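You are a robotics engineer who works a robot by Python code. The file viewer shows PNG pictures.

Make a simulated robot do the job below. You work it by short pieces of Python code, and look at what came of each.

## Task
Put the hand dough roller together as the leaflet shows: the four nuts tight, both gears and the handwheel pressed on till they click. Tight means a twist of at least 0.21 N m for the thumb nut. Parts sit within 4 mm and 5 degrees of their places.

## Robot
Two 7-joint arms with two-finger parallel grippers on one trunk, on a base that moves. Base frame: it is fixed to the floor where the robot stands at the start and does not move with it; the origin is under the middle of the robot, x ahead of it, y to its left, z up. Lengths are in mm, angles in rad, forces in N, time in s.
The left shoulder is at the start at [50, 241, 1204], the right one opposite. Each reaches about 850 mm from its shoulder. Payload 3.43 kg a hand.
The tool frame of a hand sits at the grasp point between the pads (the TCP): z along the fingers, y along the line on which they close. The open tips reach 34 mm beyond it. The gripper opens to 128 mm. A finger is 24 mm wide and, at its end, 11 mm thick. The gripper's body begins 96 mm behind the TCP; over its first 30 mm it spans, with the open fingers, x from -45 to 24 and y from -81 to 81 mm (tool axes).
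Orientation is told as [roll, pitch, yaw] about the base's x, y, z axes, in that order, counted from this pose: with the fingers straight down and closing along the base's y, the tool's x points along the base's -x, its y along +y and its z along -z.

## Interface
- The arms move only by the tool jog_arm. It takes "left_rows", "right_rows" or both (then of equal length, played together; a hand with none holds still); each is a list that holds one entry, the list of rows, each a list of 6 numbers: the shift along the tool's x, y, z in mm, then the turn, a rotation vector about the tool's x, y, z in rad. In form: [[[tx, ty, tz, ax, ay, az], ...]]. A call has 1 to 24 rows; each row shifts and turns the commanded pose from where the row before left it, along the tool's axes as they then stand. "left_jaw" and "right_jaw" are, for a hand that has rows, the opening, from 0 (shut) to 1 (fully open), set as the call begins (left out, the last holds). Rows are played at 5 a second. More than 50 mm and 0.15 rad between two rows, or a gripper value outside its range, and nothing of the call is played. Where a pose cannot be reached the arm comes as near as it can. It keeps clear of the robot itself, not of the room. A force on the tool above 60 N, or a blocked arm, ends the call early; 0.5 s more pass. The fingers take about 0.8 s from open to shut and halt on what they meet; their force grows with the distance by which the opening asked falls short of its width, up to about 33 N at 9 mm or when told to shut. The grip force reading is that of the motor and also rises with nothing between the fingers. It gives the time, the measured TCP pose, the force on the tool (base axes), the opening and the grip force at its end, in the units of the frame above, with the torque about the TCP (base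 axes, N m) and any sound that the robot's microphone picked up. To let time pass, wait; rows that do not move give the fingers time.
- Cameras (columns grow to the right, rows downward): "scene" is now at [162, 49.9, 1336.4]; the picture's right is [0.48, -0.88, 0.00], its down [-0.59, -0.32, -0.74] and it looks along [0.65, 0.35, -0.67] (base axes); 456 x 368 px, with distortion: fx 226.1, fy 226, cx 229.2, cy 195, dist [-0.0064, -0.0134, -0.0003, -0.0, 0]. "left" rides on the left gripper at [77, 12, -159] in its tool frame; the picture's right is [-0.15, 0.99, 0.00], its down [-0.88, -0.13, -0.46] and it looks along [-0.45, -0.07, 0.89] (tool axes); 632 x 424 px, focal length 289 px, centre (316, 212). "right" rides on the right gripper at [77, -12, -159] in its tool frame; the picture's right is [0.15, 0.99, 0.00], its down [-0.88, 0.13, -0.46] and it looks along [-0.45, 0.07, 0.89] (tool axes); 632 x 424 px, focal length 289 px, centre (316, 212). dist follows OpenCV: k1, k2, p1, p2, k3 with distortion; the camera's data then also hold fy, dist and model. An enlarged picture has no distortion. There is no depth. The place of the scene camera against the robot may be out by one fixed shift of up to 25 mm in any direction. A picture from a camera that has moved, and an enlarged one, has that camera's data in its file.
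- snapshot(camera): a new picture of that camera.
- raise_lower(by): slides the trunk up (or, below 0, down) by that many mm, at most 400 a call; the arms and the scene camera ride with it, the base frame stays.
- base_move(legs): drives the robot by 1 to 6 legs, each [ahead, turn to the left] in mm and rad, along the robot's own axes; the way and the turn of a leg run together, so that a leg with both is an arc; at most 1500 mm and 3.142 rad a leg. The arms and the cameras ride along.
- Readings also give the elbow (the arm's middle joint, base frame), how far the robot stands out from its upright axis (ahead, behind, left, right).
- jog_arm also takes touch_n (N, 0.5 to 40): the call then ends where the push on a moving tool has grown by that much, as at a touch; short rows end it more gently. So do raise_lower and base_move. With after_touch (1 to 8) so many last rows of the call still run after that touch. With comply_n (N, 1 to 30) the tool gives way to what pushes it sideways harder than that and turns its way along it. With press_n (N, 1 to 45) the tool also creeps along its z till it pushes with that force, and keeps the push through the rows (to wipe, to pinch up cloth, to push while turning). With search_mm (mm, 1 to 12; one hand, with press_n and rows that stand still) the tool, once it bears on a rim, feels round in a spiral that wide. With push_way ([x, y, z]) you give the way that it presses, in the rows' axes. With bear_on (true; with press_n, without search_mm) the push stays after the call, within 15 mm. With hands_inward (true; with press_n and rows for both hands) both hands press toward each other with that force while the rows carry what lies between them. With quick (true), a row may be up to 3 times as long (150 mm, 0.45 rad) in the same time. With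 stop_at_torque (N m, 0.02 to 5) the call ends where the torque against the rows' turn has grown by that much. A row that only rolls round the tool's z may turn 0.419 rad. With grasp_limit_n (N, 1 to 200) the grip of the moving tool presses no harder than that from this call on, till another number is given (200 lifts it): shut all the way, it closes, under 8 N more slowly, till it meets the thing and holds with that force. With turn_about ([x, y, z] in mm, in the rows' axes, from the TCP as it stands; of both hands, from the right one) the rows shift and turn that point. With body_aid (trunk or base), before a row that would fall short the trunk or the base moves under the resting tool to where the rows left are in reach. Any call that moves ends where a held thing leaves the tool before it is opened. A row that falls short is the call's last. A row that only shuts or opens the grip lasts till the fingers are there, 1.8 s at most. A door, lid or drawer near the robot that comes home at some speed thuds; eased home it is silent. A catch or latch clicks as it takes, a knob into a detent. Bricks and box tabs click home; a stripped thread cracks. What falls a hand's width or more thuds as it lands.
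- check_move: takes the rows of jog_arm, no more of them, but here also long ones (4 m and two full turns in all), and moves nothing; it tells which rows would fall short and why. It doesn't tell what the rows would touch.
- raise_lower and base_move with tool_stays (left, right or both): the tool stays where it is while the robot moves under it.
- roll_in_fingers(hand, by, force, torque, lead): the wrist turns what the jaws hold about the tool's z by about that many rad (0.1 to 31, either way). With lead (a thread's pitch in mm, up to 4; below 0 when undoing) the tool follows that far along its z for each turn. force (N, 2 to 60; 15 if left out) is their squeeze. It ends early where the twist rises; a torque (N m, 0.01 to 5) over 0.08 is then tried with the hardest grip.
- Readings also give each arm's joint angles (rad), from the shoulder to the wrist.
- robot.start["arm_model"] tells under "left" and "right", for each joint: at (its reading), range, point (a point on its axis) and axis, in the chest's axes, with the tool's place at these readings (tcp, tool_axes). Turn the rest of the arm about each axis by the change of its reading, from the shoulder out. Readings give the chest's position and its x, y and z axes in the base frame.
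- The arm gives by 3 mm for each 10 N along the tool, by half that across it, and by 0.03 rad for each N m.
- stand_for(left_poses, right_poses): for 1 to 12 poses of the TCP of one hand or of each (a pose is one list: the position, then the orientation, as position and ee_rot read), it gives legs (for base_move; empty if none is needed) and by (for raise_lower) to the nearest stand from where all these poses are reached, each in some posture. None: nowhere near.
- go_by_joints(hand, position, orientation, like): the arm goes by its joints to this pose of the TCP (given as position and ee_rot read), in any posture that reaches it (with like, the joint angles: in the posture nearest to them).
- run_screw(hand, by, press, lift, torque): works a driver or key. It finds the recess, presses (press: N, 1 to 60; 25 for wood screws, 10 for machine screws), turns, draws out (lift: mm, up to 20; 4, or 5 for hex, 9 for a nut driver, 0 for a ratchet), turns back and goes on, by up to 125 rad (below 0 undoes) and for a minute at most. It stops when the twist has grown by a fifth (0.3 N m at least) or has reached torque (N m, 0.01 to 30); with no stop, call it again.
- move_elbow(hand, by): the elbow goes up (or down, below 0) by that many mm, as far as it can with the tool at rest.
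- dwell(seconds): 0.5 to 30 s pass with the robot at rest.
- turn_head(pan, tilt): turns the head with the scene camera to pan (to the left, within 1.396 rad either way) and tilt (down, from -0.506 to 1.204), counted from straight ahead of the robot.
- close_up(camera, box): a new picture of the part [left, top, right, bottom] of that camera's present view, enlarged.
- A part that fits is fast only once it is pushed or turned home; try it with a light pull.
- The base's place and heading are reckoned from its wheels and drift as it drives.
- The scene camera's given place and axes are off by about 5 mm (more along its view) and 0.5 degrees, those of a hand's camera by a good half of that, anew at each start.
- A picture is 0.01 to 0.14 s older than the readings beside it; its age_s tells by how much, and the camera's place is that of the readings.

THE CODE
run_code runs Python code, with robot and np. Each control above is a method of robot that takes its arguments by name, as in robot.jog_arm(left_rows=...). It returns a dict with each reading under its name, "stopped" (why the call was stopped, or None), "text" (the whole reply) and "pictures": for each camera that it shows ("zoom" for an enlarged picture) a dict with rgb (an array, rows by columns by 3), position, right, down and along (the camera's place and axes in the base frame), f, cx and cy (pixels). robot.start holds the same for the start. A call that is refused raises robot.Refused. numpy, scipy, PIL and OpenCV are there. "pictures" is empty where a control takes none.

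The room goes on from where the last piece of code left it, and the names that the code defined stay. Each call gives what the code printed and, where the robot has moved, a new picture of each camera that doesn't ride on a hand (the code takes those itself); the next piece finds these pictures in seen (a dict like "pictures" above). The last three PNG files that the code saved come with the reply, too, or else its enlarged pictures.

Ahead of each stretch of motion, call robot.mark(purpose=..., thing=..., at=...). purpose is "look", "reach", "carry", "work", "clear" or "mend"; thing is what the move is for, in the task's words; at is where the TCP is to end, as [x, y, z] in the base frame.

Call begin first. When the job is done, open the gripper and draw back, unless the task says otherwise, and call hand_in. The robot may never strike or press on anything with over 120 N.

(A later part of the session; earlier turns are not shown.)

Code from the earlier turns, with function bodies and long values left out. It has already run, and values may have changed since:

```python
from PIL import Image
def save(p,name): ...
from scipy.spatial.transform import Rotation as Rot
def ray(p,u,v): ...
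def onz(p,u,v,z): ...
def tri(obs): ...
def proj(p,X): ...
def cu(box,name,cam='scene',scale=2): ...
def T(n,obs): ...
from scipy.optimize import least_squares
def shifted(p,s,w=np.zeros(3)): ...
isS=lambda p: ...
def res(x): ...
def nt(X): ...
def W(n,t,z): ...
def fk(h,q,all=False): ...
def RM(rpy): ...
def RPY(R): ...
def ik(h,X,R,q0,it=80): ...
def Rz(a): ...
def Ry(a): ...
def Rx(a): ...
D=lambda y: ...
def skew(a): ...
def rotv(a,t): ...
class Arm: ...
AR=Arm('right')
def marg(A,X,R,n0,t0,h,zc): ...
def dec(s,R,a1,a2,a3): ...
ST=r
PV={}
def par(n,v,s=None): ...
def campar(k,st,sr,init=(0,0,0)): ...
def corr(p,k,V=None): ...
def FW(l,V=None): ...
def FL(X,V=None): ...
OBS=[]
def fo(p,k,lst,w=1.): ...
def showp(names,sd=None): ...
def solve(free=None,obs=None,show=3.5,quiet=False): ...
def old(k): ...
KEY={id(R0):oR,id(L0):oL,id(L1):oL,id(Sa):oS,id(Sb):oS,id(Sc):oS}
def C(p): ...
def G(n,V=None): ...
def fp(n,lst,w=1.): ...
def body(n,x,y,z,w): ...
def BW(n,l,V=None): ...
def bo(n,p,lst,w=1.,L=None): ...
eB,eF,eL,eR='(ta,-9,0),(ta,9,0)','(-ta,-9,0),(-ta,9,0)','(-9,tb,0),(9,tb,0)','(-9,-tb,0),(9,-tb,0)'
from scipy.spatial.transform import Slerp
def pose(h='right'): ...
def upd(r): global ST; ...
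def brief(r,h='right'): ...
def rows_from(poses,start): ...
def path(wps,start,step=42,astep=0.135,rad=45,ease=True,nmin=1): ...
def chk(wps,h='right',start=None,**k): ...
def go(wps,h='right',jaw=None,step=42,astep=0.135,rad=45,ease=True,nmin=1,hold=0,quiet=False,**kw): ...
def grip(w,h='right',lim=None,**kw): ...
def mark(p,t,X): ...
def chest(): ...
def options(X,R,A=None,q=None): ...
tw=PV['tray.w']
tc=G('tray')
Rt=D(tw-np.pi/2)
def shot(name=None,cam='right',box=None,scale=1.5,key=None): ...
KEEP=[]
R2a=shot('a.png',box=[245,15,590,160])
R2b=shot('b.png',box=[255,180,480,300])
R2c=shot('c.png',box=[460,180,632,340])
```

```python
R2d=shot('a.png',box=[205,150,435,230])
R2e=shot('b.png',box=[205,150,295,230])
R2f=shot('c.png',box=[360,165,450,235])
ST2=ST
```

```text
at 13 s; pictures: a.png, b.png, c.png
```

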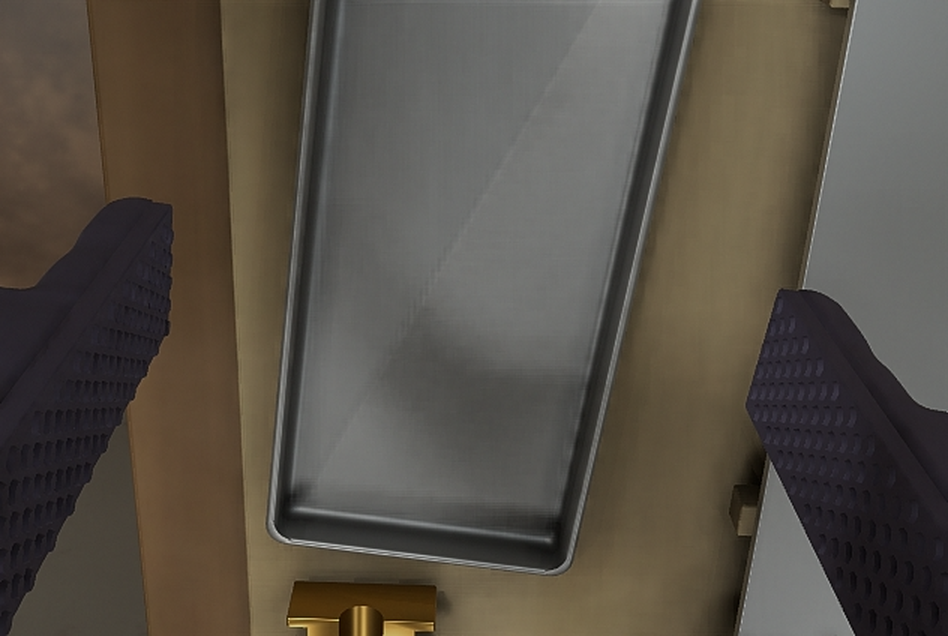

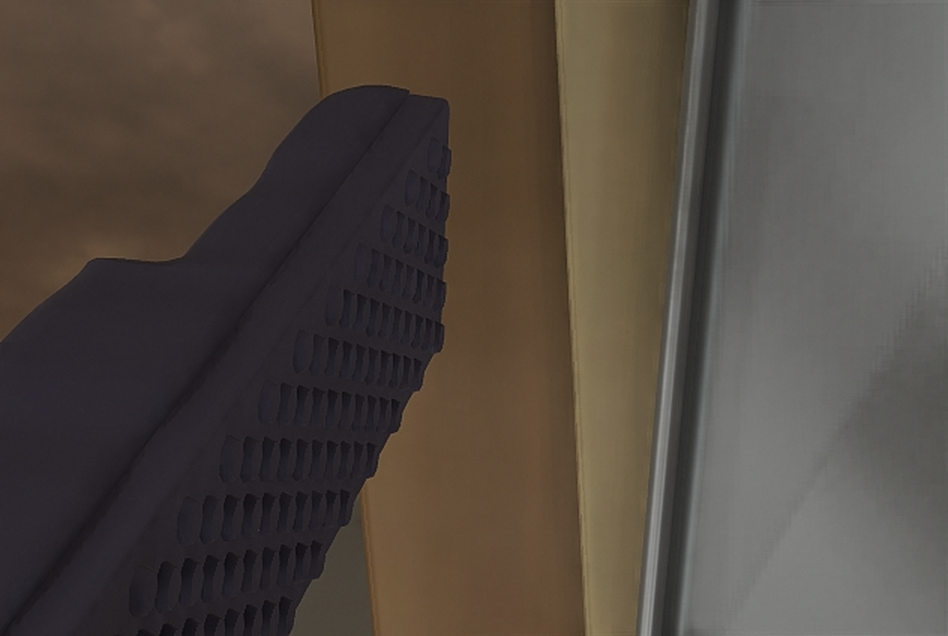

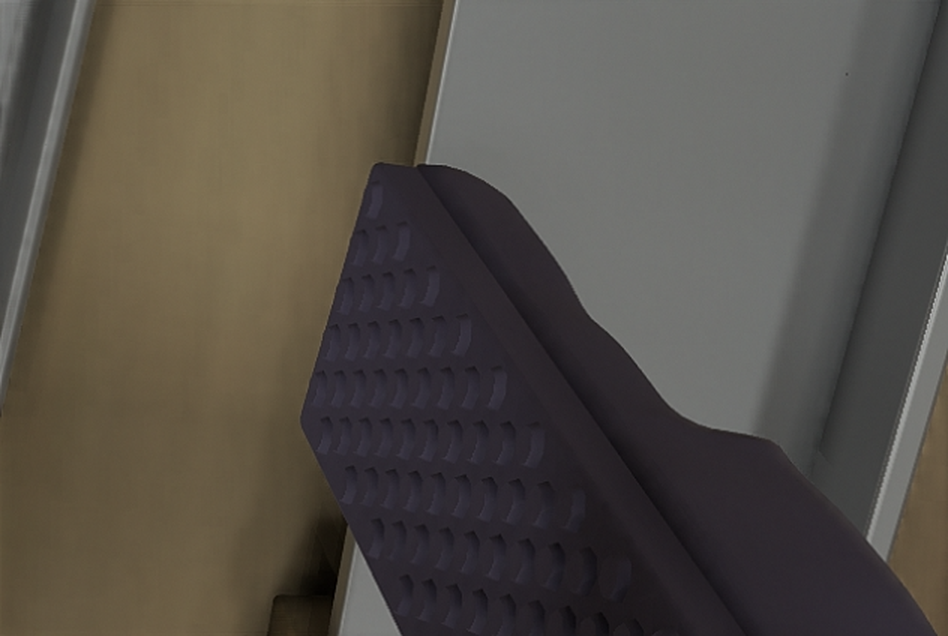

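```python
fp('plL',[(R2a,577,167)]);fp('plFL',[(R2a,496,120)]);fp('plBL',[(R2a,680,128)]);fp('lipL',[(R2a,677,231)],.5);fp('redL',[(R2a,840,178)]);fp('matFL',[(R2a,26,72)],.5)
fp('plR',[(R2b,639,446),(R2c,53,360)]);fp('plFR',[(R2b,537,477)])
bo('tray',R2a,[(eL,135,128),(eL,372,166),(eF,113,145),(eF,72,625),(eB,386,185),(eB,285,625)],.5)
bo('tray',R2b,[(eF,89,10),(eF,62,315),(eB,452,10),(eB,375,355),(eR,80,338),(eR,355,371)],.5)
par('fw',11,2);par('fd',0,1);par('ft',34,0.7)
def to(p,st,lst,w=1.,h='right'):
    X,R=np.array(st[h+'_position']),RM(st[h+'_ee_rot']); wd=st[h+'_width']
    for e,u,v in lst:
        c=compile('('+e+')','e','eval')
        OBS.append((p,KEY[id(p)],(lambda V,c=c: X+R@np.array(eval(c,{'hw':wd/2},V))),u,v,w,'tool:'+e))
print(proj(C(R2e),pose()[0]+pose()[1]@np.array([11,-51.8,34])),proj(C(R2f),pose()[0]+pose()[1]@np.array([11,51.8,34])))
to(R2e,ST2,[('fw,-hw-fd,ft',449,99),('-fw,-hw-fd,ft',438,352)],.4)
to(R2f,ST2,[('fw,hw+fd,ft',374,162),('-fw,hw+fd,ft',300,421)],.4)
sd=solve(); 
main=[n for n in PV if '.' not in n or n.startswith(('tray','plL','plR','matFL'))]
showp(main,sd)
```

```text
[414.92  82.57] [334.65 151.37]
rms 1.06
  off R ab,LI,0 (342, 487) [ 1.51 -4.97]
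  off L af,-br,0 (143, 66) [-3.53 -0.47]
  off L af,bl,0 (896, 288) [-4.3   1.07]
  off S1 ab,LI,0 (370, 238) [-1.03  4.49]
  off S1 a1,RI,zp (722, 194) [0.73 3.64]
  off S1 ab,-br,0 (840, 180) [-0.15  3.66]
  off  af,-br,0 (692, 609) [-5.32 -1.11]
  off  ab,-br,0 (866, 368) [-5.12  1.77]
  off R tool:-fw,-hw-fd,ft (438, 352) [ 0.63 -4.  ]
Rt0=-2.3, Rr0=0.0039, Rt1=-0.8320, Rr1=0.0016, Rt2=0.7342, Rr2=0.0029, Lt0=0.8014, Lr0=-0.0011, Lt1=-2.0, Lr1=-0.0020, Lt2=-1.2, Lr2=0.0022, S1t0=16.4, S1r0=-0.0124, S1t1=-2.3, S1r1=0.0032, S1t2=4.6, S1r2=0.0016, fx=414.2, fy=602.7, fz=917.5, fyaw=0.2977, sa=32.1, sb=110.7, zs=134.7, a1=16.1, a2=46.7, pb=7.4, zp=112.5, zsl=30.7, af=-69.4, ab=106.6, bl=139.4, br=140.2, ra=46.3, rb=59.8, rz=3.4, zr=61.3, ap=78.5, zpin=73.2, odx=-1.8, ody=-9.2, odw=0.0042, S0t0=11.8, S0r0=-0.0135, S0t1=1.7, S0r1=0.0045, S0t2=-2.0, S0r2=0.0039, plL.x=606.5, plL.y=355.8, plL.z=928.1, plR.x=678.2, plR.y=145.9, plR.z=927.0, matFL.x=439.5, matFL.y=319.6, matFL.z=909.7, tray.x=534.2, tray.y=228.9, tray.z=926.5, tray.w=0.2204, ta=42.3, tb=98.9, fw=11.6, fd=0.1126, ft=33.9
  sd Rt0=0.26, Rr0=0.0009, Rt1=0.41, Rr1=0.0012, Rt2=1.2, Rr2=0.0011, Lt0=0.85, Lr0=0.0013, Lt1=0.79, Lr1=0.00099, Lt2=1.2, Lr2=0.0014, S1t0=0.49, S1r0=0.0012, S1t1=1, S1r1=0.0013, S1t2=0.86, S1r2=0.0011, fx=0.47, fy=0.36, fz=1.9, fyaw=0.0014, sa=0.13, sb=0.21, zs=0.38, a1=0.086, a2=0.12, pb=0.052, zp=0.35, zsl=0.32, af=0.22, ab=0.31, bl=0.39, br=0.35, ra=0.15, rb=0.16, rz=0.31, zr=0.36, ap=0.3, zpin=0.4, odx=0.99, ody=1.2, odw=0.0014, S0t0=1.2, S0r0=0.0019, S0t1=1.4, S0r1=0.0019, S0t2=1, S0r2=0.0012, plL.x=0.66, plL.y=0.41, plL.z=1.9, plR.x=0.69, plR.y=0.96, plR.z=1.8, matFL.x=0.42, matFL.y=0.43, matFL.z=2, tray.x=0.34, tray.y=0.6, tray.z=1.8, tray.w=0.0024, ta=0.2, tb=0.32, fw=0.18, fd=0.31,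 ft=0.67
at 13 s; pictures: none, as the robot has not moved
```

```python
tc=G('tray'); Rt=D(PV['tray.w']-np.pi/2)
Xg=np.array([tc[0],tc[1],950.]); mark('reach','tray',Xg)
r=go([(Xg+[0,0,40],Rt),(Xg,Rt)],step=30,rad=20)
print('err',pose()[0]-Xg)
r=grip(0,lim=15)
R3=shot('a.png')
```

```text
t 14.3 stop: None | pos [535.4 228.1 952. ] loc [   5.97 -393.69   34.53] rot [-0.001, 0.005, -1.348] F [0.7, -0.6, 3.5] M [-0.06, 0.13, -0.02] w 103.5 gf 0.0
   q [2.012, 1.819, -2.03, 2.475, -1.656, 1.63, -0.358] elbow [475.4, -68.5, 1169.8] base [99.6, 327.4, 0.757] chest [98.7, 329.2, 1203.4]
   >> right joints allow a turn about the tool's z of: [3.316, -2.618]
err [ 1.21 -0.84  2.  ]
t 15.8 stop: None | pos [533.7 228.7 951.9] loc [   4.52 -392.62   34.43] rot [0.001, 0.001, -1.346] F [0.2, -0.9, 4.1] M [0.0, 0.08, 0.02] w 84.8 gf 13.2
   q [2.009, 1.812, -2.028, 2.477, -1.658, 1.632, -0.349] elbow [476.0, -64.7, 1168.0] base [99.6, 327.4, 0.757] chest [98.7, 329.1, 1203.3]
   >> right joints allow a turn about the tool's z of: [3.316, -2.618]
at 16 s; pictures: scene, a.png
```

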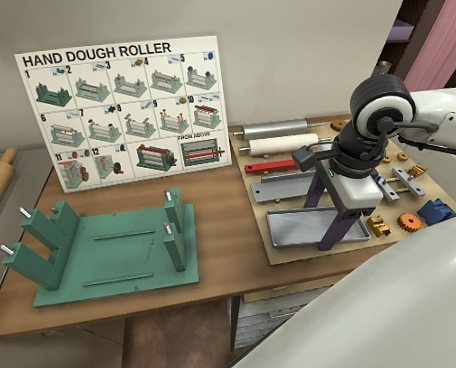

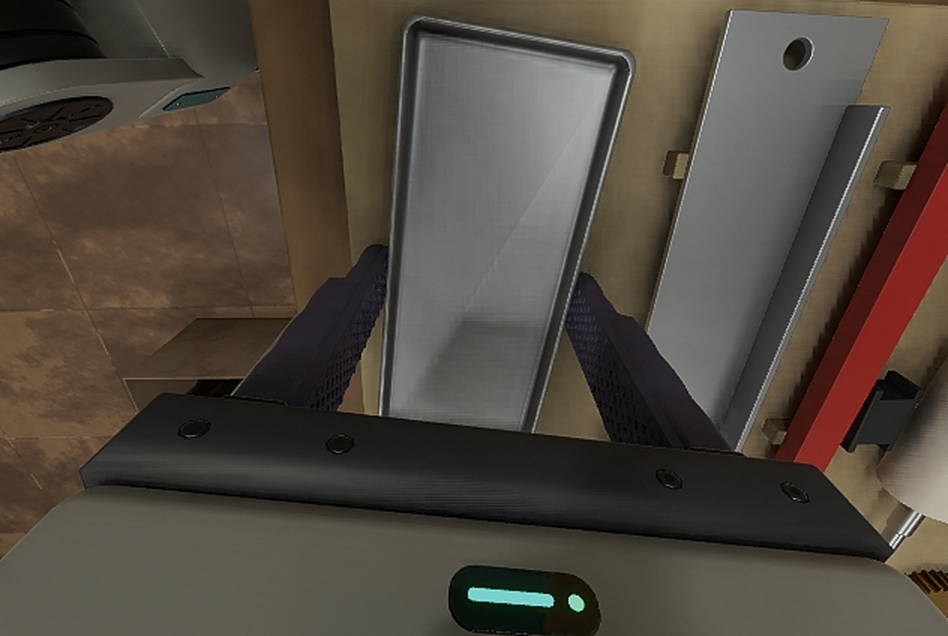

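```python
ST3=ST
R3a=shot('a.png',box=[260,0,600,150])
S3=shot('b.png',cam='scene',box=[295,160,385,260],scale=2)
R3b=shot('c.png',box=[225,140,425,290])
X,R=pose()
for s in (-1,1):
    for x in (-11.6,11.6): print(proj(C(S3),X+R@np.array([x,s*(42.4+11),34])))
```

```text
[383.36 663.63]
[297.99 670.66]
[250.99 344.34]
[176.84 349.56]
at 16 s; pictures: a.png, b.png, c.png
```

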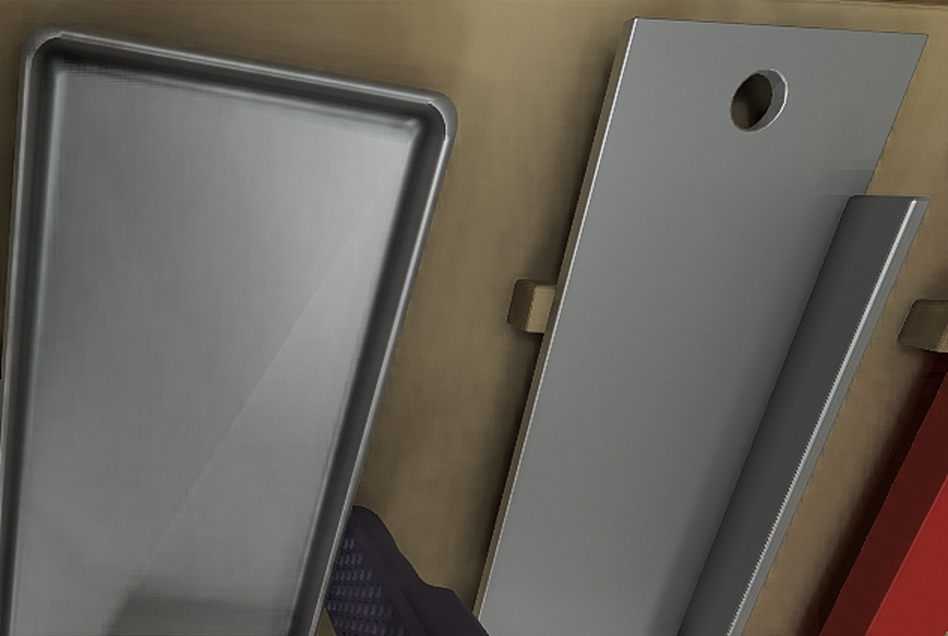

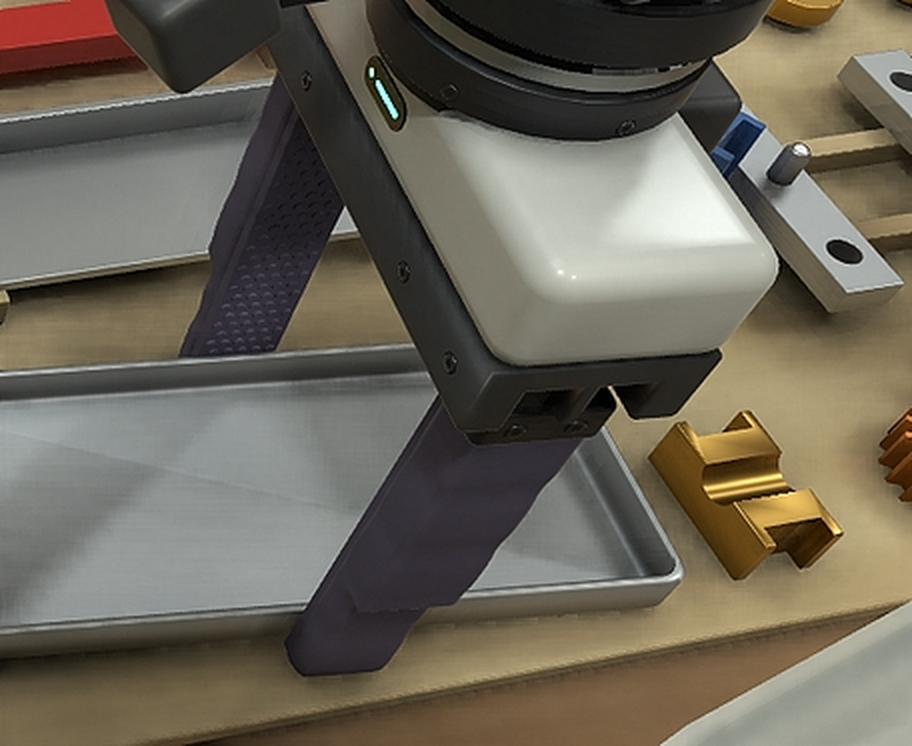

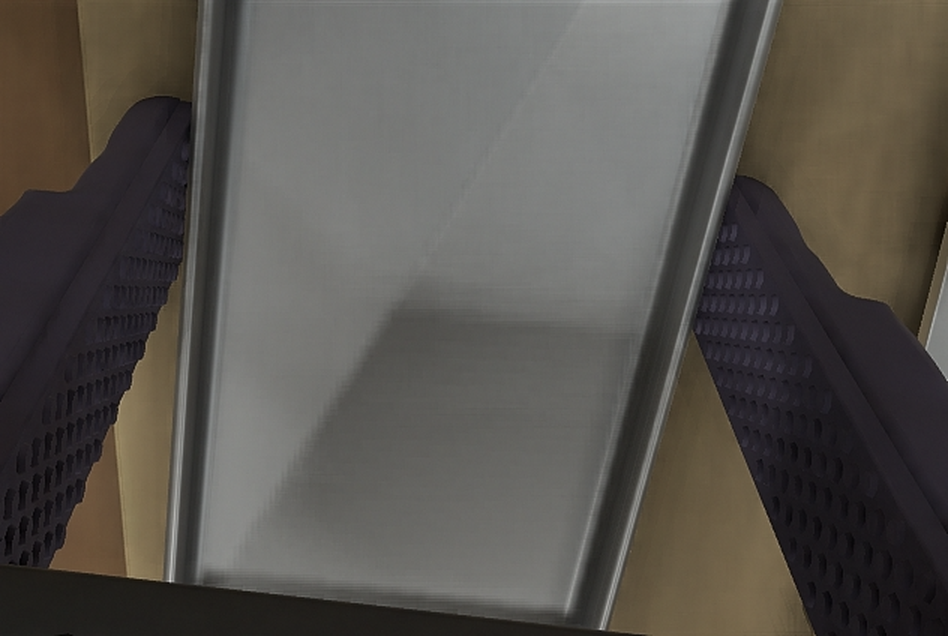

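```python
fp('plL',[(R3a,758,100)]);fp('plFL',[(R3a,635,19)]);fp('plBL',[(R3a,928,34)]);fp('lipL',[(R3a,923,199)],.5)
sd=solve(); showp(main,sd)
Xt,Rt_=pose()
for p,u,v in [(R3a,60,30),(R3a,440,94),(R3a,24,60),(R3a,457,115),(R3b,198,10),(R3b,165,575),(R3b,782,10),(R3b,608,625)]:
    print(Rt_.T@(onz(C(p),u,v,PV['tray.z'])-Xt))
```

```text
rms 1.07
  off R ab,LI,0 (342, 487) [ 1.45 -4.95]
  off L af,bl,0 (896, 288) [-4.21  0.97]
  off S1 ab,LI,0 (370, 238) [-0.89  4.54]
  off S1 a1,RI,zp (722, 194) [0.66 3.61]
  off S1 ab,-br,0 (840, 180) [-0.03  3.66]
  off  af,-br,0 (692, 609) [-5.42 -1.03]
  off  ab,-br,0 (866, 368) [-4.94  1.74]
  off R tool:-fw,-hw-fd,ft (438, 352) [ 0.75 -4.75]
Rt0=-2.8, Rr0=0.0040, Rt1=-0.6380, Rr1=0.0036, Rt2=-2.0, Rr2=0.0003, Lt0=-1.4, Lr0=-0.0007, Lt1=-2.0, Lr1=-0.0011, Lt2=-4.0, Lr2=-0.0004, S1t0=17.1, S1r0=-0.0124, S1t1=-4.3, S1r1=0.0003, S1t2=3.0, S1r2=-0.0006, fx=412.9, fy=601.6, fz=922.7, fyaw=0.3008, sa=31.9, sb=110.1, zs=133.8, a1=16.0, a2=46.5, pb=7.4, zp=111.8, zsl=30.5, af=-69.0, ab=105.9, bl=138.7, br=139.4, ra=46.0, rb=59.5, rz=3.3, zr=60.9, ap=78.0, zpin=72.8, odx=0.6641, ody=-6.7, odw=0.0047, S0t0=12.8, S0r0=-0.0134, S0t1=0.3924, S0r1=0.0017, S0t2=-3.9, S0r2=0.0022, plL.x=604.9, plL.y=356.8, plL.z=933.1, plR.x=676.5, plR.y=148.8, plR.z=932.0, matFL.x=439.1, matFL.y=320.4, matFL.z=914.7, tray.x=533.4, tray.y=230.7, tray.z=931.4, tray.w=0.2238, ta=41.9, tb=98.2, fw=11.7, fd=0.8479, ft=34.2
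  sd Rt0=0.24, Rr0=0.00082, Rt1=0.43, Rr1=0.001, Rt2=1, Rr2=0.00088, Lt0=0.66, Lr0=0.0013, Lt1=0.8, Lr1=0.00096, Lt2=1.1, Lr2=0.0012, S1t0=0.47, S1r0=0.0012, S1t1=0.9, S1r1=0.0011, S1t2=0.79, S1r2=0.00097, fx=0.35, fy=0.26, fz=1.4, fyaw=0.0012, sa=0.12, sb=0.15, zs=0.32, a1=0.082, a2=0.11, pb=0.05, zp=0.3, zsl=0.31, af=0.2, ab=0.26, bl=0.34, br=0.28, ra=0.13, rb=0.13, rz=0.3, zr=0.34, ap=0.27, zpin=0.38, odx=0.8, ody=0.98, odw=0.0014, S0t0=1.1, S0r0=0.0019, S0t1=1.4, S0r1=0.0018, S0t2=0.96, S0r2=0.0011, plL.x=0.48, plL.y=0.3, plL.z=1.4, plR.x=0.55, plR.y=0.65, plR.z=1.4, matFL.x=0.4, matFL.y=0.39, matFL.z=1.6, tray.x=0.29, tray.y=0.44, tray.z=1.4, tray.w=0.0022, ta=0.18, tb=0.26, fw=0.22, fd=0.26, ft=0.68
[100.44 -35.13  20.55]
[101.12  38.04  20.62]
[ 94.76 -41.4   20.54]
[98.24 42.37 20.63]
[ 30.39 -42.05  20.47]
[-75.91 -41.73  20.37]
[43.05 43.31 20.57]
[-75.82  42.58  20.45]
at 16 s; pictures: none, as the robot has not moved
```

```python
Rf=D(PV['fyaw']-np.pi/2)
X0,R0_=pose()
mark('carry','tray',FW([0,0,38]))
r=go([(X0+[0,0,90],R0_),(FW([0,-270,205]),Rf),(FW([0,-2.5,205]),Rf),(FW([0,-2.5,160]),Rf)],rad=[50,60,22])
R4=shot('a.png'); ST4=ST
S4=shot('b.png',cam='scene',box=[0,150,230,330],scale=2)
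```

```text
t 17.5 stop: stopped in row 7 (right hand): the held thing left the tool; the commanded pose is now the measured one | pos [ 504.4  311.6 1098.3] loc [   1.43 -304.12  175.63] rot [-0.001, 0.008, -1.304] F [0.8, -0.7, -0.4] M [0.09, 0.07, -0.01] w 72.8 gf 0.1
   q [2.246, 1.321, -1.745, 2.347, -1.107, 1.787, -0.014] elbow [560.4, 23.6, 1258.8] base [99.6, 327.2, 0.757] chest [100.4, 325.8, 1202.6]
   >> right joints allow a turn about the tool's z of: [2.967, -2.967]
   >> heard: thud
   >> stopped in row 7 (right hand): the held thing left the tool; the commanded pose is now the measured one
at 18 s; pictures: scene, a.png, b.png
```

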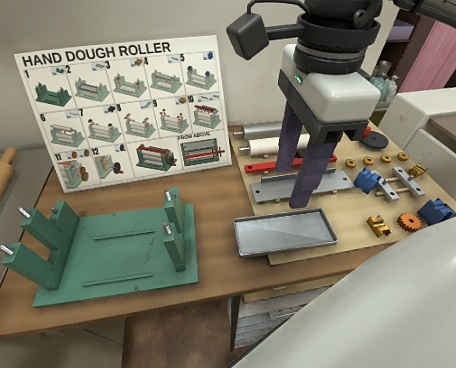

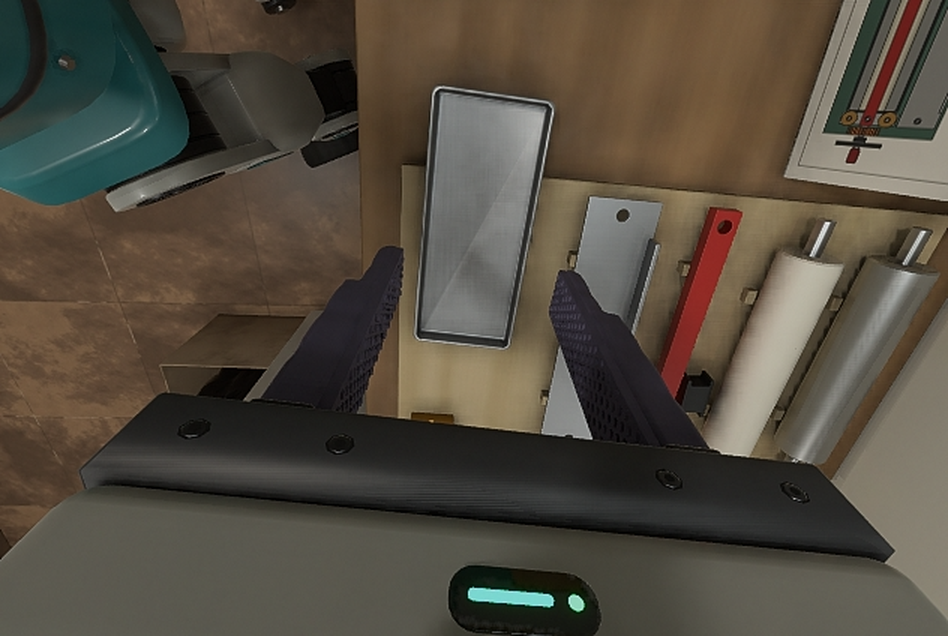

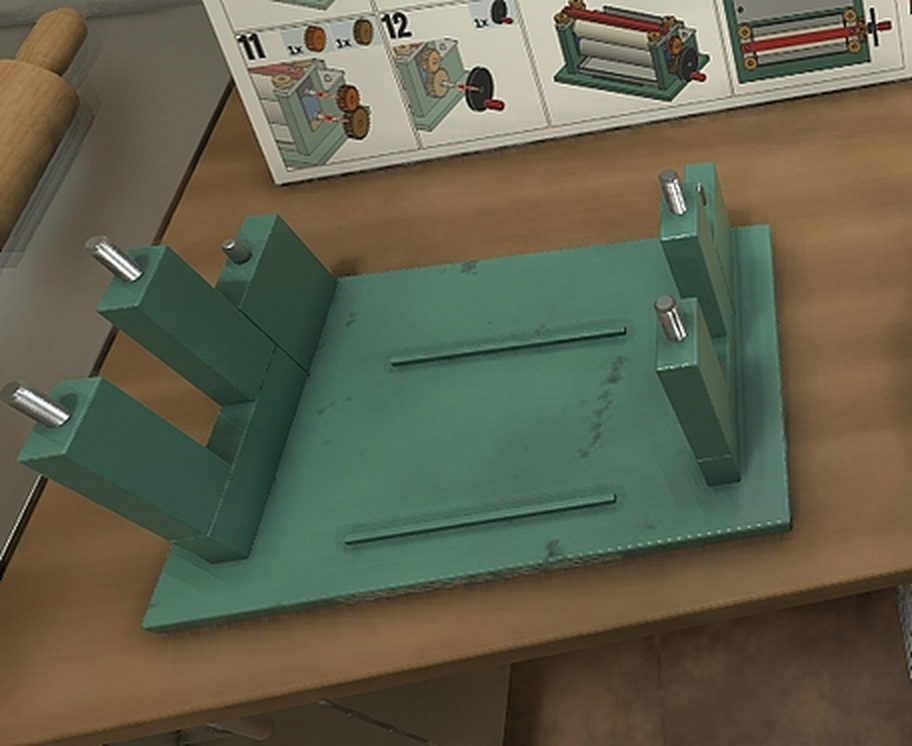

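```python
R4a=shot('a.png',box=[240,45,500,245])
S4t=shot('b.png',cam='scene',box=[228,190,348,270],scale=2)
R4b=shot('c.png',box=[420,120,632,300])
```

```text
at 21 s; pictures: a.png, b.png, c.png
```

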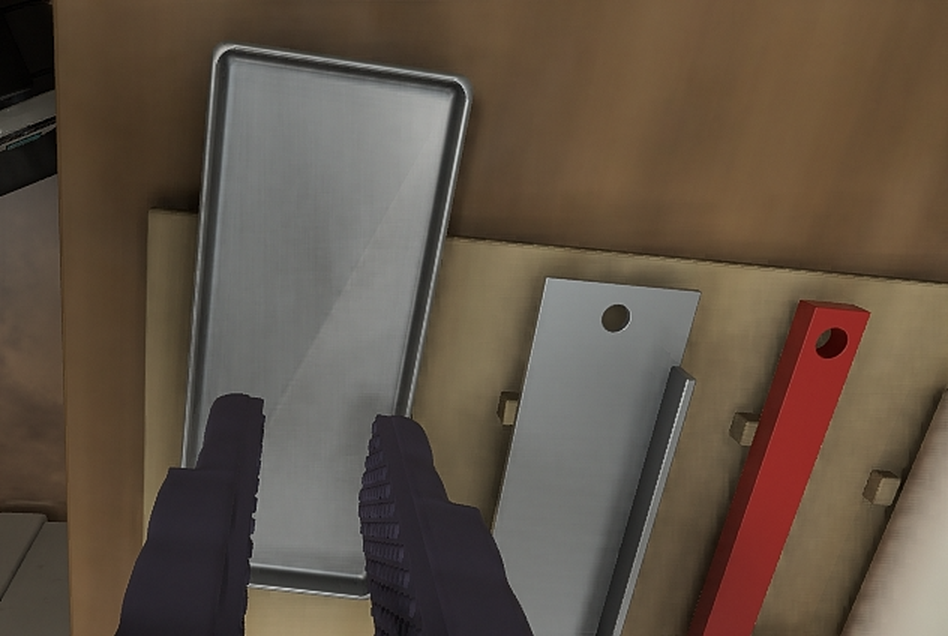

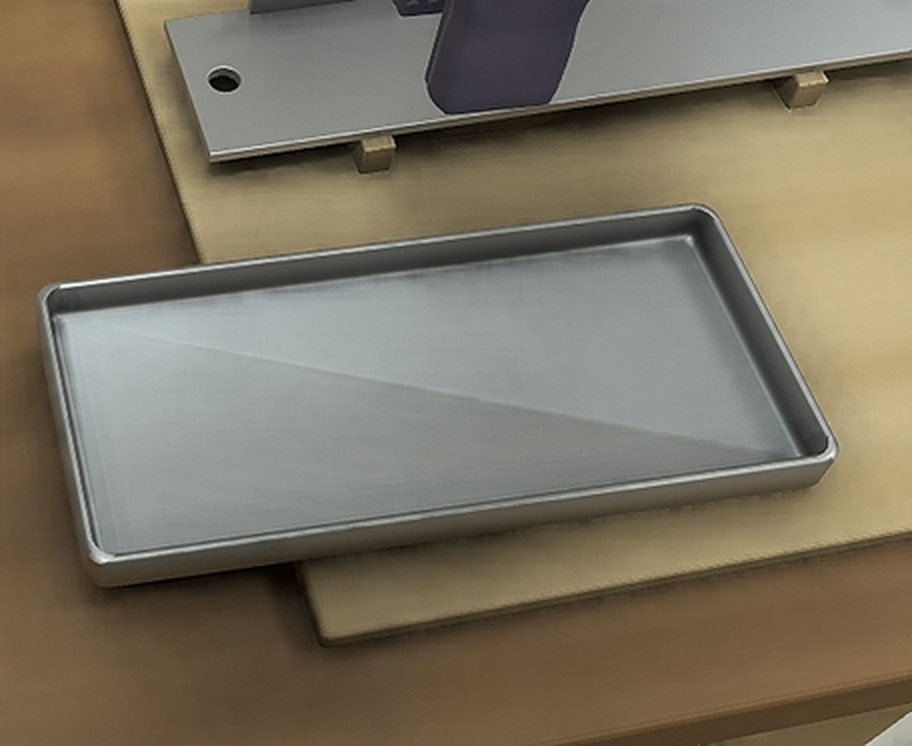

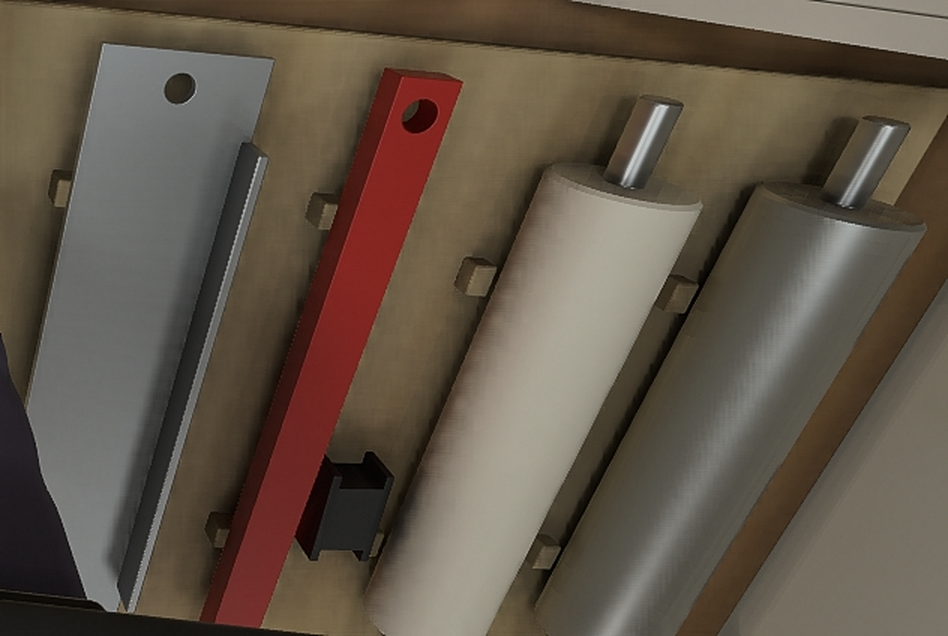

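```python
fp('plL',[(R4a,616,318),(R4b,180,88),(S4t,224,79)]);fp('plFL',[(R4a,547,279),(R4b,104,44),(S4t,210,157)]);fp('plBL',[(R4a,701,291),(R4b,275,59),(S4t,163,20)]);fp('redL',[(R4a,831,343),(R4b,420,116)]);fp('matFL',[(R4a,148,210),(S4t,321,641)],.5)
body('tray2',510,300,931,0.26)
bo('tray2',R4a,[(eL,232,43),(eL,460,77),(eF,212,65),(eF,181,460),(eB,472,95),(eB,412,410),(eR,255,587),(eR,355,597)],.5)
bo('tray2',S4t,[(eB,65,281),(eB,690,203),(eR,718,214),(eR,836,445),(eF,110,565),(eF,820,462),(eL,44,300),(eL,88,550)],.5)
sd=solve(); showp(main+['tray2.x','tray2.y','tray2.z','tray2.w'],sd)
print(C(R4a)['position'],C(R4)['position'])
```

```text
rms 1.1
  off R ab,LI,0 (342, 487) [ 1.16 -5.39]
  off L af,bl,0 (896, 288) [-4.13  1.12]
  off S1 ab,LI,0 (370, 238) [-0.99  4.27]
  off S1 a1,RI,zp (722, 194) [0.92 3.58]
  off  af,-br,0 (692, 609) [-5.2  -1.08]
  off  ab,-br,0 (866, 368) [-5.06  1.5 ]
  off R tool:-fw,-hw-fd,ft (438, 352) [ 0.31 -4.73]
Rt0=-3.0, Rr0=0.0027, Rt1=-0.9035, Rr1=0.0050, Rt2=-1.8, Rr2=0.0005, Lt0=-0.2267, Lr0=-0.0006, Lt1=-2.0, Lr1=-0.0010, Lt2=-3.9, Lr2=-0.0006, S1t0=16.3, S1r0=-0.0133, S1t1=-4.3, S1r1=0.0011, S1t2=3.1, S1r2=-0.0008, fx=413.0, fy=602.4, fz=921.5, fyaw=0.3007, sa=32.0, sb=110.3, zs=134.2, a1=16.0, a2=46.6, pb=7.4, zp=112.0, zsl=30.6, af=-69.2, ab=106.2, bl=139.0, br=139.6, ra=46.1, rb=59.6, rz=3.4, zr=61.1, ap=78.2, zpin=72.9, odx=-0.1726, ody=-7.6, odw=0.0040, S0t0=12.1, S0r0=-0.0145, S0t1=-0.3980, S0r1=0.0019, S0t2=-3.7, S0r2=0.0020, plL.x=605.5, plL.y=357.2, plL.z=931.7, plR.x=677.4, plR.y=148.3, plR.z=930.8, matFL.x=438.9, matFL.y=320.8, matFL.z=913.2, tray.x=533.8, tray.y=230.5, tray.z=930.2, tray.w=0.2237, ta=42.1, tb=98.4, fw=11.7, fd=0.7808, ft=34.1, tray2.x=509.7, tray2.y=298.2, tray2.z=931.9, tray2.w=0.2903
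  sd Rt0=0.21, Rr0=0.00081, Rt1=0.42, Rr1=0.00088, Rt2=0.91, Rr2=0.00077, Lt0=0.6, Lr0=0.0013, Lt1=0.81, Lr1=0.00095, Lt2=0.99, Lr2=0.0011, S1t0=0.42, S1r0=0.0011, S1t1=0.84, S1r1=0.00094, S1t2=0.74, S1r2=0.00086, fx=0.26, fy=0.2, fz=1.2, fyaw=0.001, sa=0.12, sb=0.13, zs=0.3, a1=0.082, a2=0.1, pb=0.05, zp=0.3, zsl=0.31, af=0.19, ab=0.25, bl=0.33, br=0.26, ra=0.13, rb=0.13, rz=0.3, zr=0.34, ap=0.26, zpin=0.38, odx=0.68, ody=0.94, odw=0.0014, S0t0=1.1, S0r0=0.0018, S0t1=1.4, S0r1=0.0017, S0t2=0.91, S0r2=0.0011, plL.x=0.35, plL.y=0.26, plL.z=1.2, plR.x=0.53, plR.y=0.52, plR.z=1.2, matFL.x=0.34, matFL.y=0.34, matFL.z=1.4, tray.x=0.27, tray.y=0.36, tray.z=1.2, tray.w=0.0021, ta=0.15, tb=0.21, fw=0.21, fd=0.22, ft=0.68, tray2.x=0.41, tray2.y=0.36, tray2.z=1.3, tray2.w=0.0029
[ 468.53  385.56 1259.26] [ 469.33  384.36 1259.46]
at 21 s; pictures: none, as the robot has not moved
```

```python
tc=G('tray2'); Rt=D(PV['tray2.w']-np.pi/2)
Xg=np.array([tc[0],tc[1],953.]); mark('mend','tray',Xg)
r=go([(Xg+[0,0,70],Rt),(Xg,Rt)],step=26,rad=30,jaw=104,grasp_limit_n=200)
print('err',pose()[0]-Xg)
r=grip(0)
r=go([(Xg+[0,0,30],Rt)],step=12,hold=3)
R5=shot('a.png',box=[200,0,480,300]); ST5=ST
S5=shot('b.png',cam='scene',box=[228,170,348,270],scale=2)
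```

```text
t 22.7 stop: None | pos [509.5 297.9 955.1] loc [   1.96 -319.39   33.6 ] rot [0.001, -0.009, -1.275] F [-0.5, 0.1, 0.1] M [0.0, 0.0, -0.01] w 104.0 gf 0.1
   q [1.88, 1.45, -1.948, 2.478, -1.604, 1.508, -0.082] elbow [552.1, 5.3, 1212.9] base [99.6, 327.4, 0.757] chest [99.6, 328.6, 1202.9]
   >> right joints allow a turn about the tool's z of: [2.967, -2.793]
err [-0.22 -0.33  2.1 ]
t 23.9 stop: None | pos [509.2 297.7 954.9] loc [   1.61 -319.5    33.4 ] rot [0.001, -0.009, -1.275] F [-0.4, 0.9, 0.0] M [0.07, 0.01, 0.01] w 84.6 gf 32.9
   q [1.878, 1.45, -1.946, 2.48, -1.606, 1.508, -0.082] elbow [550.6, 7.4, 1212.1] base [99.6, 327.4, 0.757] chest [99.6, 328.5, 1202.9]
   >> right joints allow a turn about the tool's z of: [2.967, -2.793]
t 25.4 stop: None | pos [511.7 299.  982.2] loc [   4.38 -319.     60.7 ] rot [0.003, 0.001, -1.285] F [-0.3, -0.9, -1.4] M [0.0, 0.02, 0.01] w 84.6 gf 33.0
   q [1.932, 1.464, -1.876, 2.478, -1.506, 1.573, -0.089] elbow [547.3, 0.4, 1215.1] base [99.6, 327.4, 0.757] chest [99.7, 328.5, 1202.9]
   >> right joints allow a turn about the tool's z of: [2.967, -2.793]
at 25 s; pictures: scene, a.png, b.png
```

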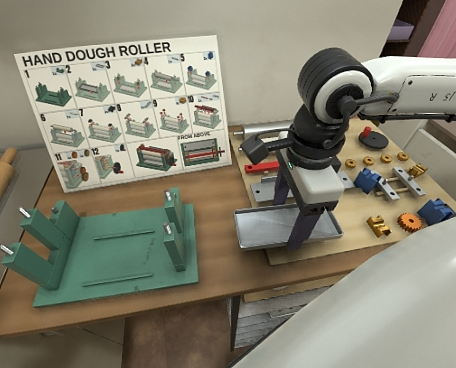

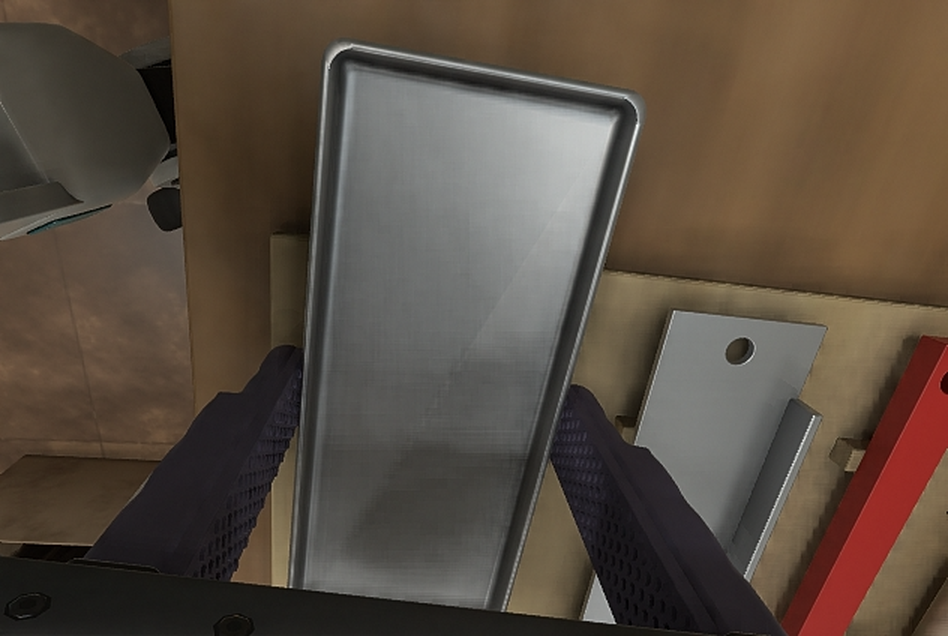

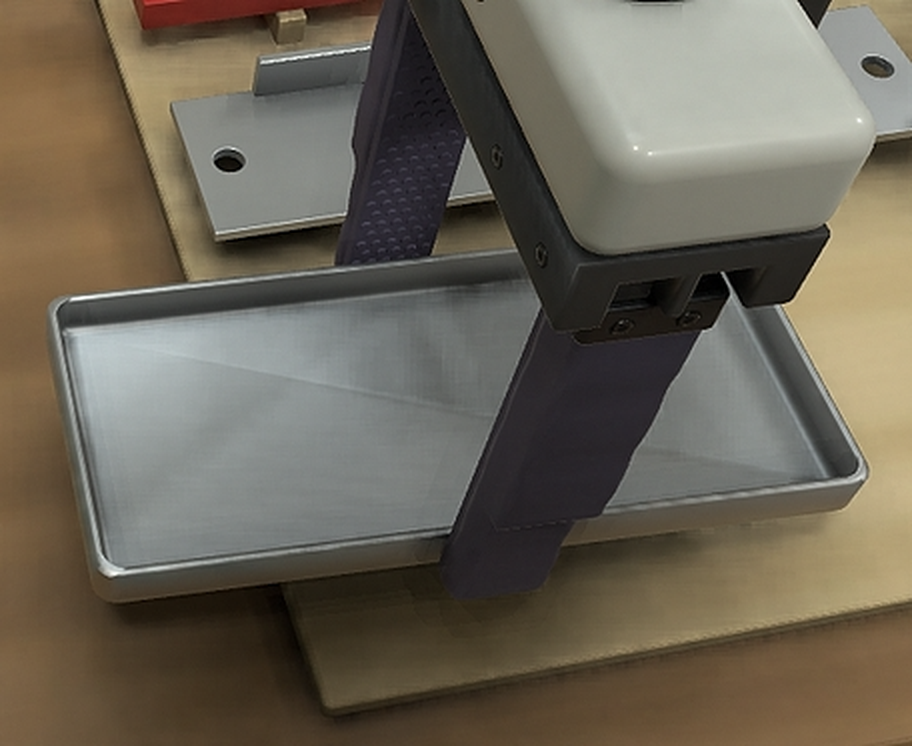

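```python
def fit6(obs,X0,R0,free='xyzuvw',sig=None,extra={},quiet=False):
    """obs: (pic,expr,u,v); pose = X0+R0@d, R0@rot. returns X,R"""
    cams={id(o[0]):C(o[0]) for o in obs}; cs=[compile('('+o[1]+')','e','eval') for o in obs]
    idx=['xyzuvw'.index(c) for c in free]; en=list(extra)
    def un(x):
        d=np.zeros(6); d[idx]=x[:len(idx)]; V=dict(PV); V.update(zip(en,x[len(idx):]))
        return X0+R0@d[:3],R0@Rot.from_rotvec(d[3:]).as_matrix(),V,d
    def f(x):
        X,R,V,d=un(x); out=[]
        for o,c in zip(obs,cs):
            q=proj(cams[id(o[0])],np.array(eval(c,{'np':np},V),float)@R.T+X); u,v=o[2:4]; w=o[4] if len(o)>4 else 1
            if q.ndim==1: out+=list((q-[u,v])*w)
            else:
                e=q[1]-q[0]; e/=np.hypot(*e); out+=[(e[0]*(v-q[0,1])-e[1]*(u-q[0,0]))*w,0]
        if sig is not None: out+=list(d/np.array(sig))
        return np.array(out)
    s=least_squares(f,np.r_[np.zeros(len(idx)),[extra[k] for k in en]],loss='soft_l1',f_scale=2,x_scale='jac')
    X,R,V,d=un(s.x); rr=s.fun[:2*len(obs)].reshape(-1,2); sdv=np.sqrt(np.diag(np.linalg.pinv(s.jac.T@s.jac)))
    if not quiet:
        print('fit rms',np.sqrt((rr**2).mean()).round(2),'d',d[:3],np.round(d[3:],3).tolist(),{k:round(float(V[k]),2) for k in en},'sd',np.round(sdv,3).tolist())
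        for o,e in zip(obs,rr):
            if np.hypot(*e)>3.5: print('  off',o[1:4],e)
    for k in en: EX[k]=float(V[k])
    return X,R
EX={}
def inhand(X,R,st=None,h='right'):
    st=st or ST; Xt,Rt=np.array(st[h+'_position']),RM(st[h+'_ee_rot'])
    return Rt.T@(X-Xt),Rt.T@R
def tcp_for(Xo,Ro,ih):
    Rt=Ro@ih[1].T; return np.array(Xo)-Rt@ih[0],Rt
ob=[(R5,eL,350,42),(R5,eL,625,90),(R5,eF,324,70),(R5,eF,287,580),(R5,eB,644,120),(R5,eB,509,600),(S5,eB,70,295),(S5,eB,500,251),(S5,eL,51,315),(S5,eL,95,560),(S5,eF,120,576),(S5,eF,850,483),(S5,eR,785,315),(S5,eR,868,462)]
X,R=fit6(ob,pose()[0]-[0,0,23],Rz(PV['tray2.w']))
ih=inhand(X,R); print(ih[0],Rot.from_matrix(ih[1]@(Rz(PV['tray2.w']).T@Rt)).as_rotvec().round(3).tolist())
```

```text
fit rms 0.94 d [-1.19 -0.69 -0.44] [0.006, 0.011, -0.01] {} sd [0.164, 0.163, 0.295, 0.003, 0.006, 0.002]
[-0.72 -1.26 23.43] [0.014, 0.005, 0.006]
at 25 s; pictures: none, as the robot has not moved
```

```python
Rfr=Rz(PV['fyaw'])
Xp,Rp=tcp_for(FW([0,0,13.5]),Rfr,ih); print(FL(Xp))
X0,R0_=pose()
mark('carry','tray',Xp)
r=go([(FW([0,-270,195]),Rp),(FW([0,0,195]),Rp),(Xp+[0,0,125],Rp)],rad=[45,20],step=30)
R6=shot('a.png'); ST6=ST
S6=shot('b.png',cam='scene',box=[0,130,240,330],scale=2)
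```

```text
[ 0.93  0.85 36.95]
t 29.0 stop: None | pos [ 410.   602.7 1081.9] loc [ -2.8   1.2 160.4] rot [0.012, -0.007, -1.261] F [0.0, -0.5, -1.0] M [-0.01, 0.01, 0.02] w 84.6 gf 32.9
   q [2.047, 0.248, -1.768, 1.642, -1.126, 1.485, 0.206] elbow [540.2, 336.1, 1337.8] base [99.6, 327.4, 0.757] chest [99.6, 328.4, 1200.8]
   >> right joints allow a turn about the tool's z of: [3.316, -3.316]
at 29 s; pictures: scene, a.png, b.png
```

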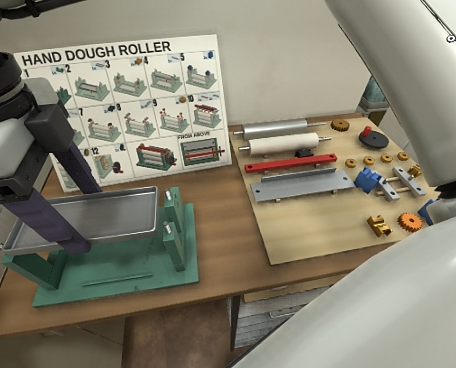

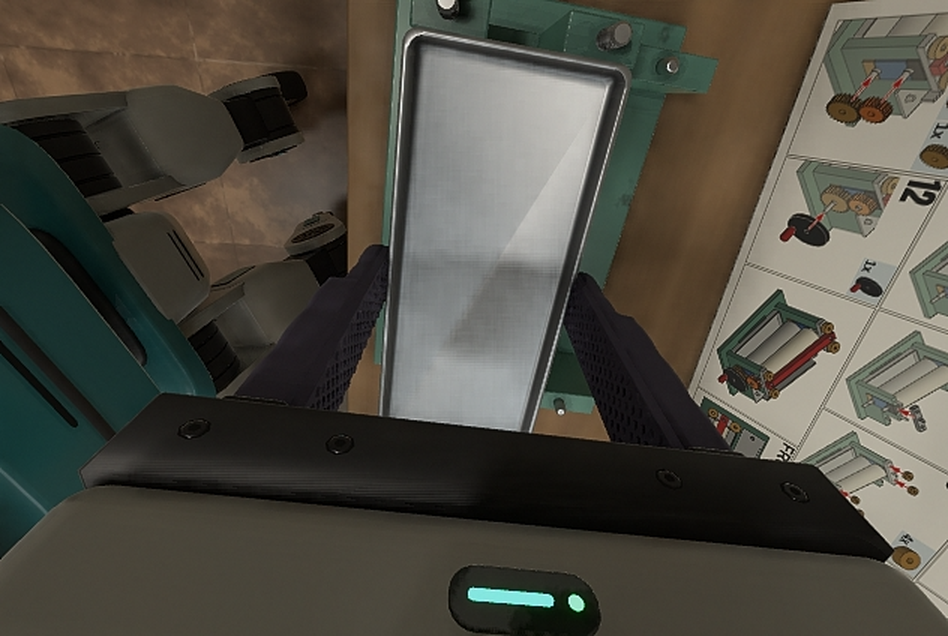

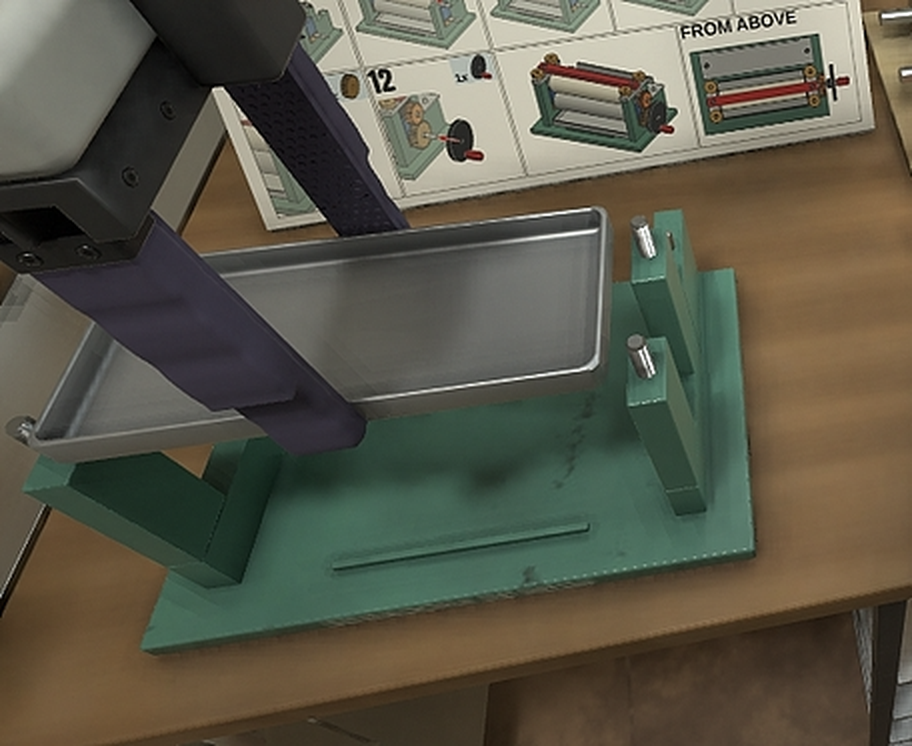

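```python
R6a=shot('a.png',box=[255,0,490,90])
R6b=shot('b.png',box=[235,190,435,300])
def over(p,name,segs=(),pts=(),crop=None):
    from PIL import ImageDraw
    im=Image.fromarray(np.asarray(p['rgb']).astype('uint8')); d=ImageDraw.Draw(im); c=C(p)
    for s in segs:
        q=proj(c,np.array(s)); d.line([tuple(x) for x in q],fill=(255,0,255),width=1)
    for X in pts:
        u,v=proj(c,X); d.line([(u-5,v),(u+5,v)],fill=(255,0,0)); d.line([(u,v-5),(u,v+5)],fill=(255,0,0))
    if crop: im=im.crop(crop)
    im.save(name)
def rect(a0,a1,b0,b1,z): return [(a0,b0,z),(a1,b0,z),(a1,b1,z),(a0,b1,z),(a0,b0,z)]
def circ(c,r,ax=2,n=24):
    t=np.linspace(0,2*np.pi,n+1); P=np.zeros((n+1,3)); i,j=[k for k in range(3) if k!=ax]; P[:,i]=r*np.cos(t); P[:,j]=r*np.sin(t); return P+c
def framesegs():
    V=PV; s=[]
    for sg in (1,-1):
        b0,b1=sg*(V['sb']-V['pb']),sg*(V['sb']+V['pb'])
        s+=[rect(-V['a2'],-V['a1'],b0,b1,V['zp']),rect(V['a1'],V['a2'],b0,b1,V['zp']),rect(V['a2'],V['ab'],b0,b1,V['zr'])]
        s+=[circ([a,sg*V['sb'],V['zs']],3.5) for a in (-V['sa'],V['sa'])]+[circ([V['ap'],sg*V['sb'],V['zpin']],2.5)]
    s.append(rect(V['af'],V['ab'],-V['br'],V['bl'],0))
    return [[FW(x) for x in l] for l in s]
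over(R6a,'c.png',framesegs())
```

```text
at 29 s; pictures: a.png, b.png, c.png
```

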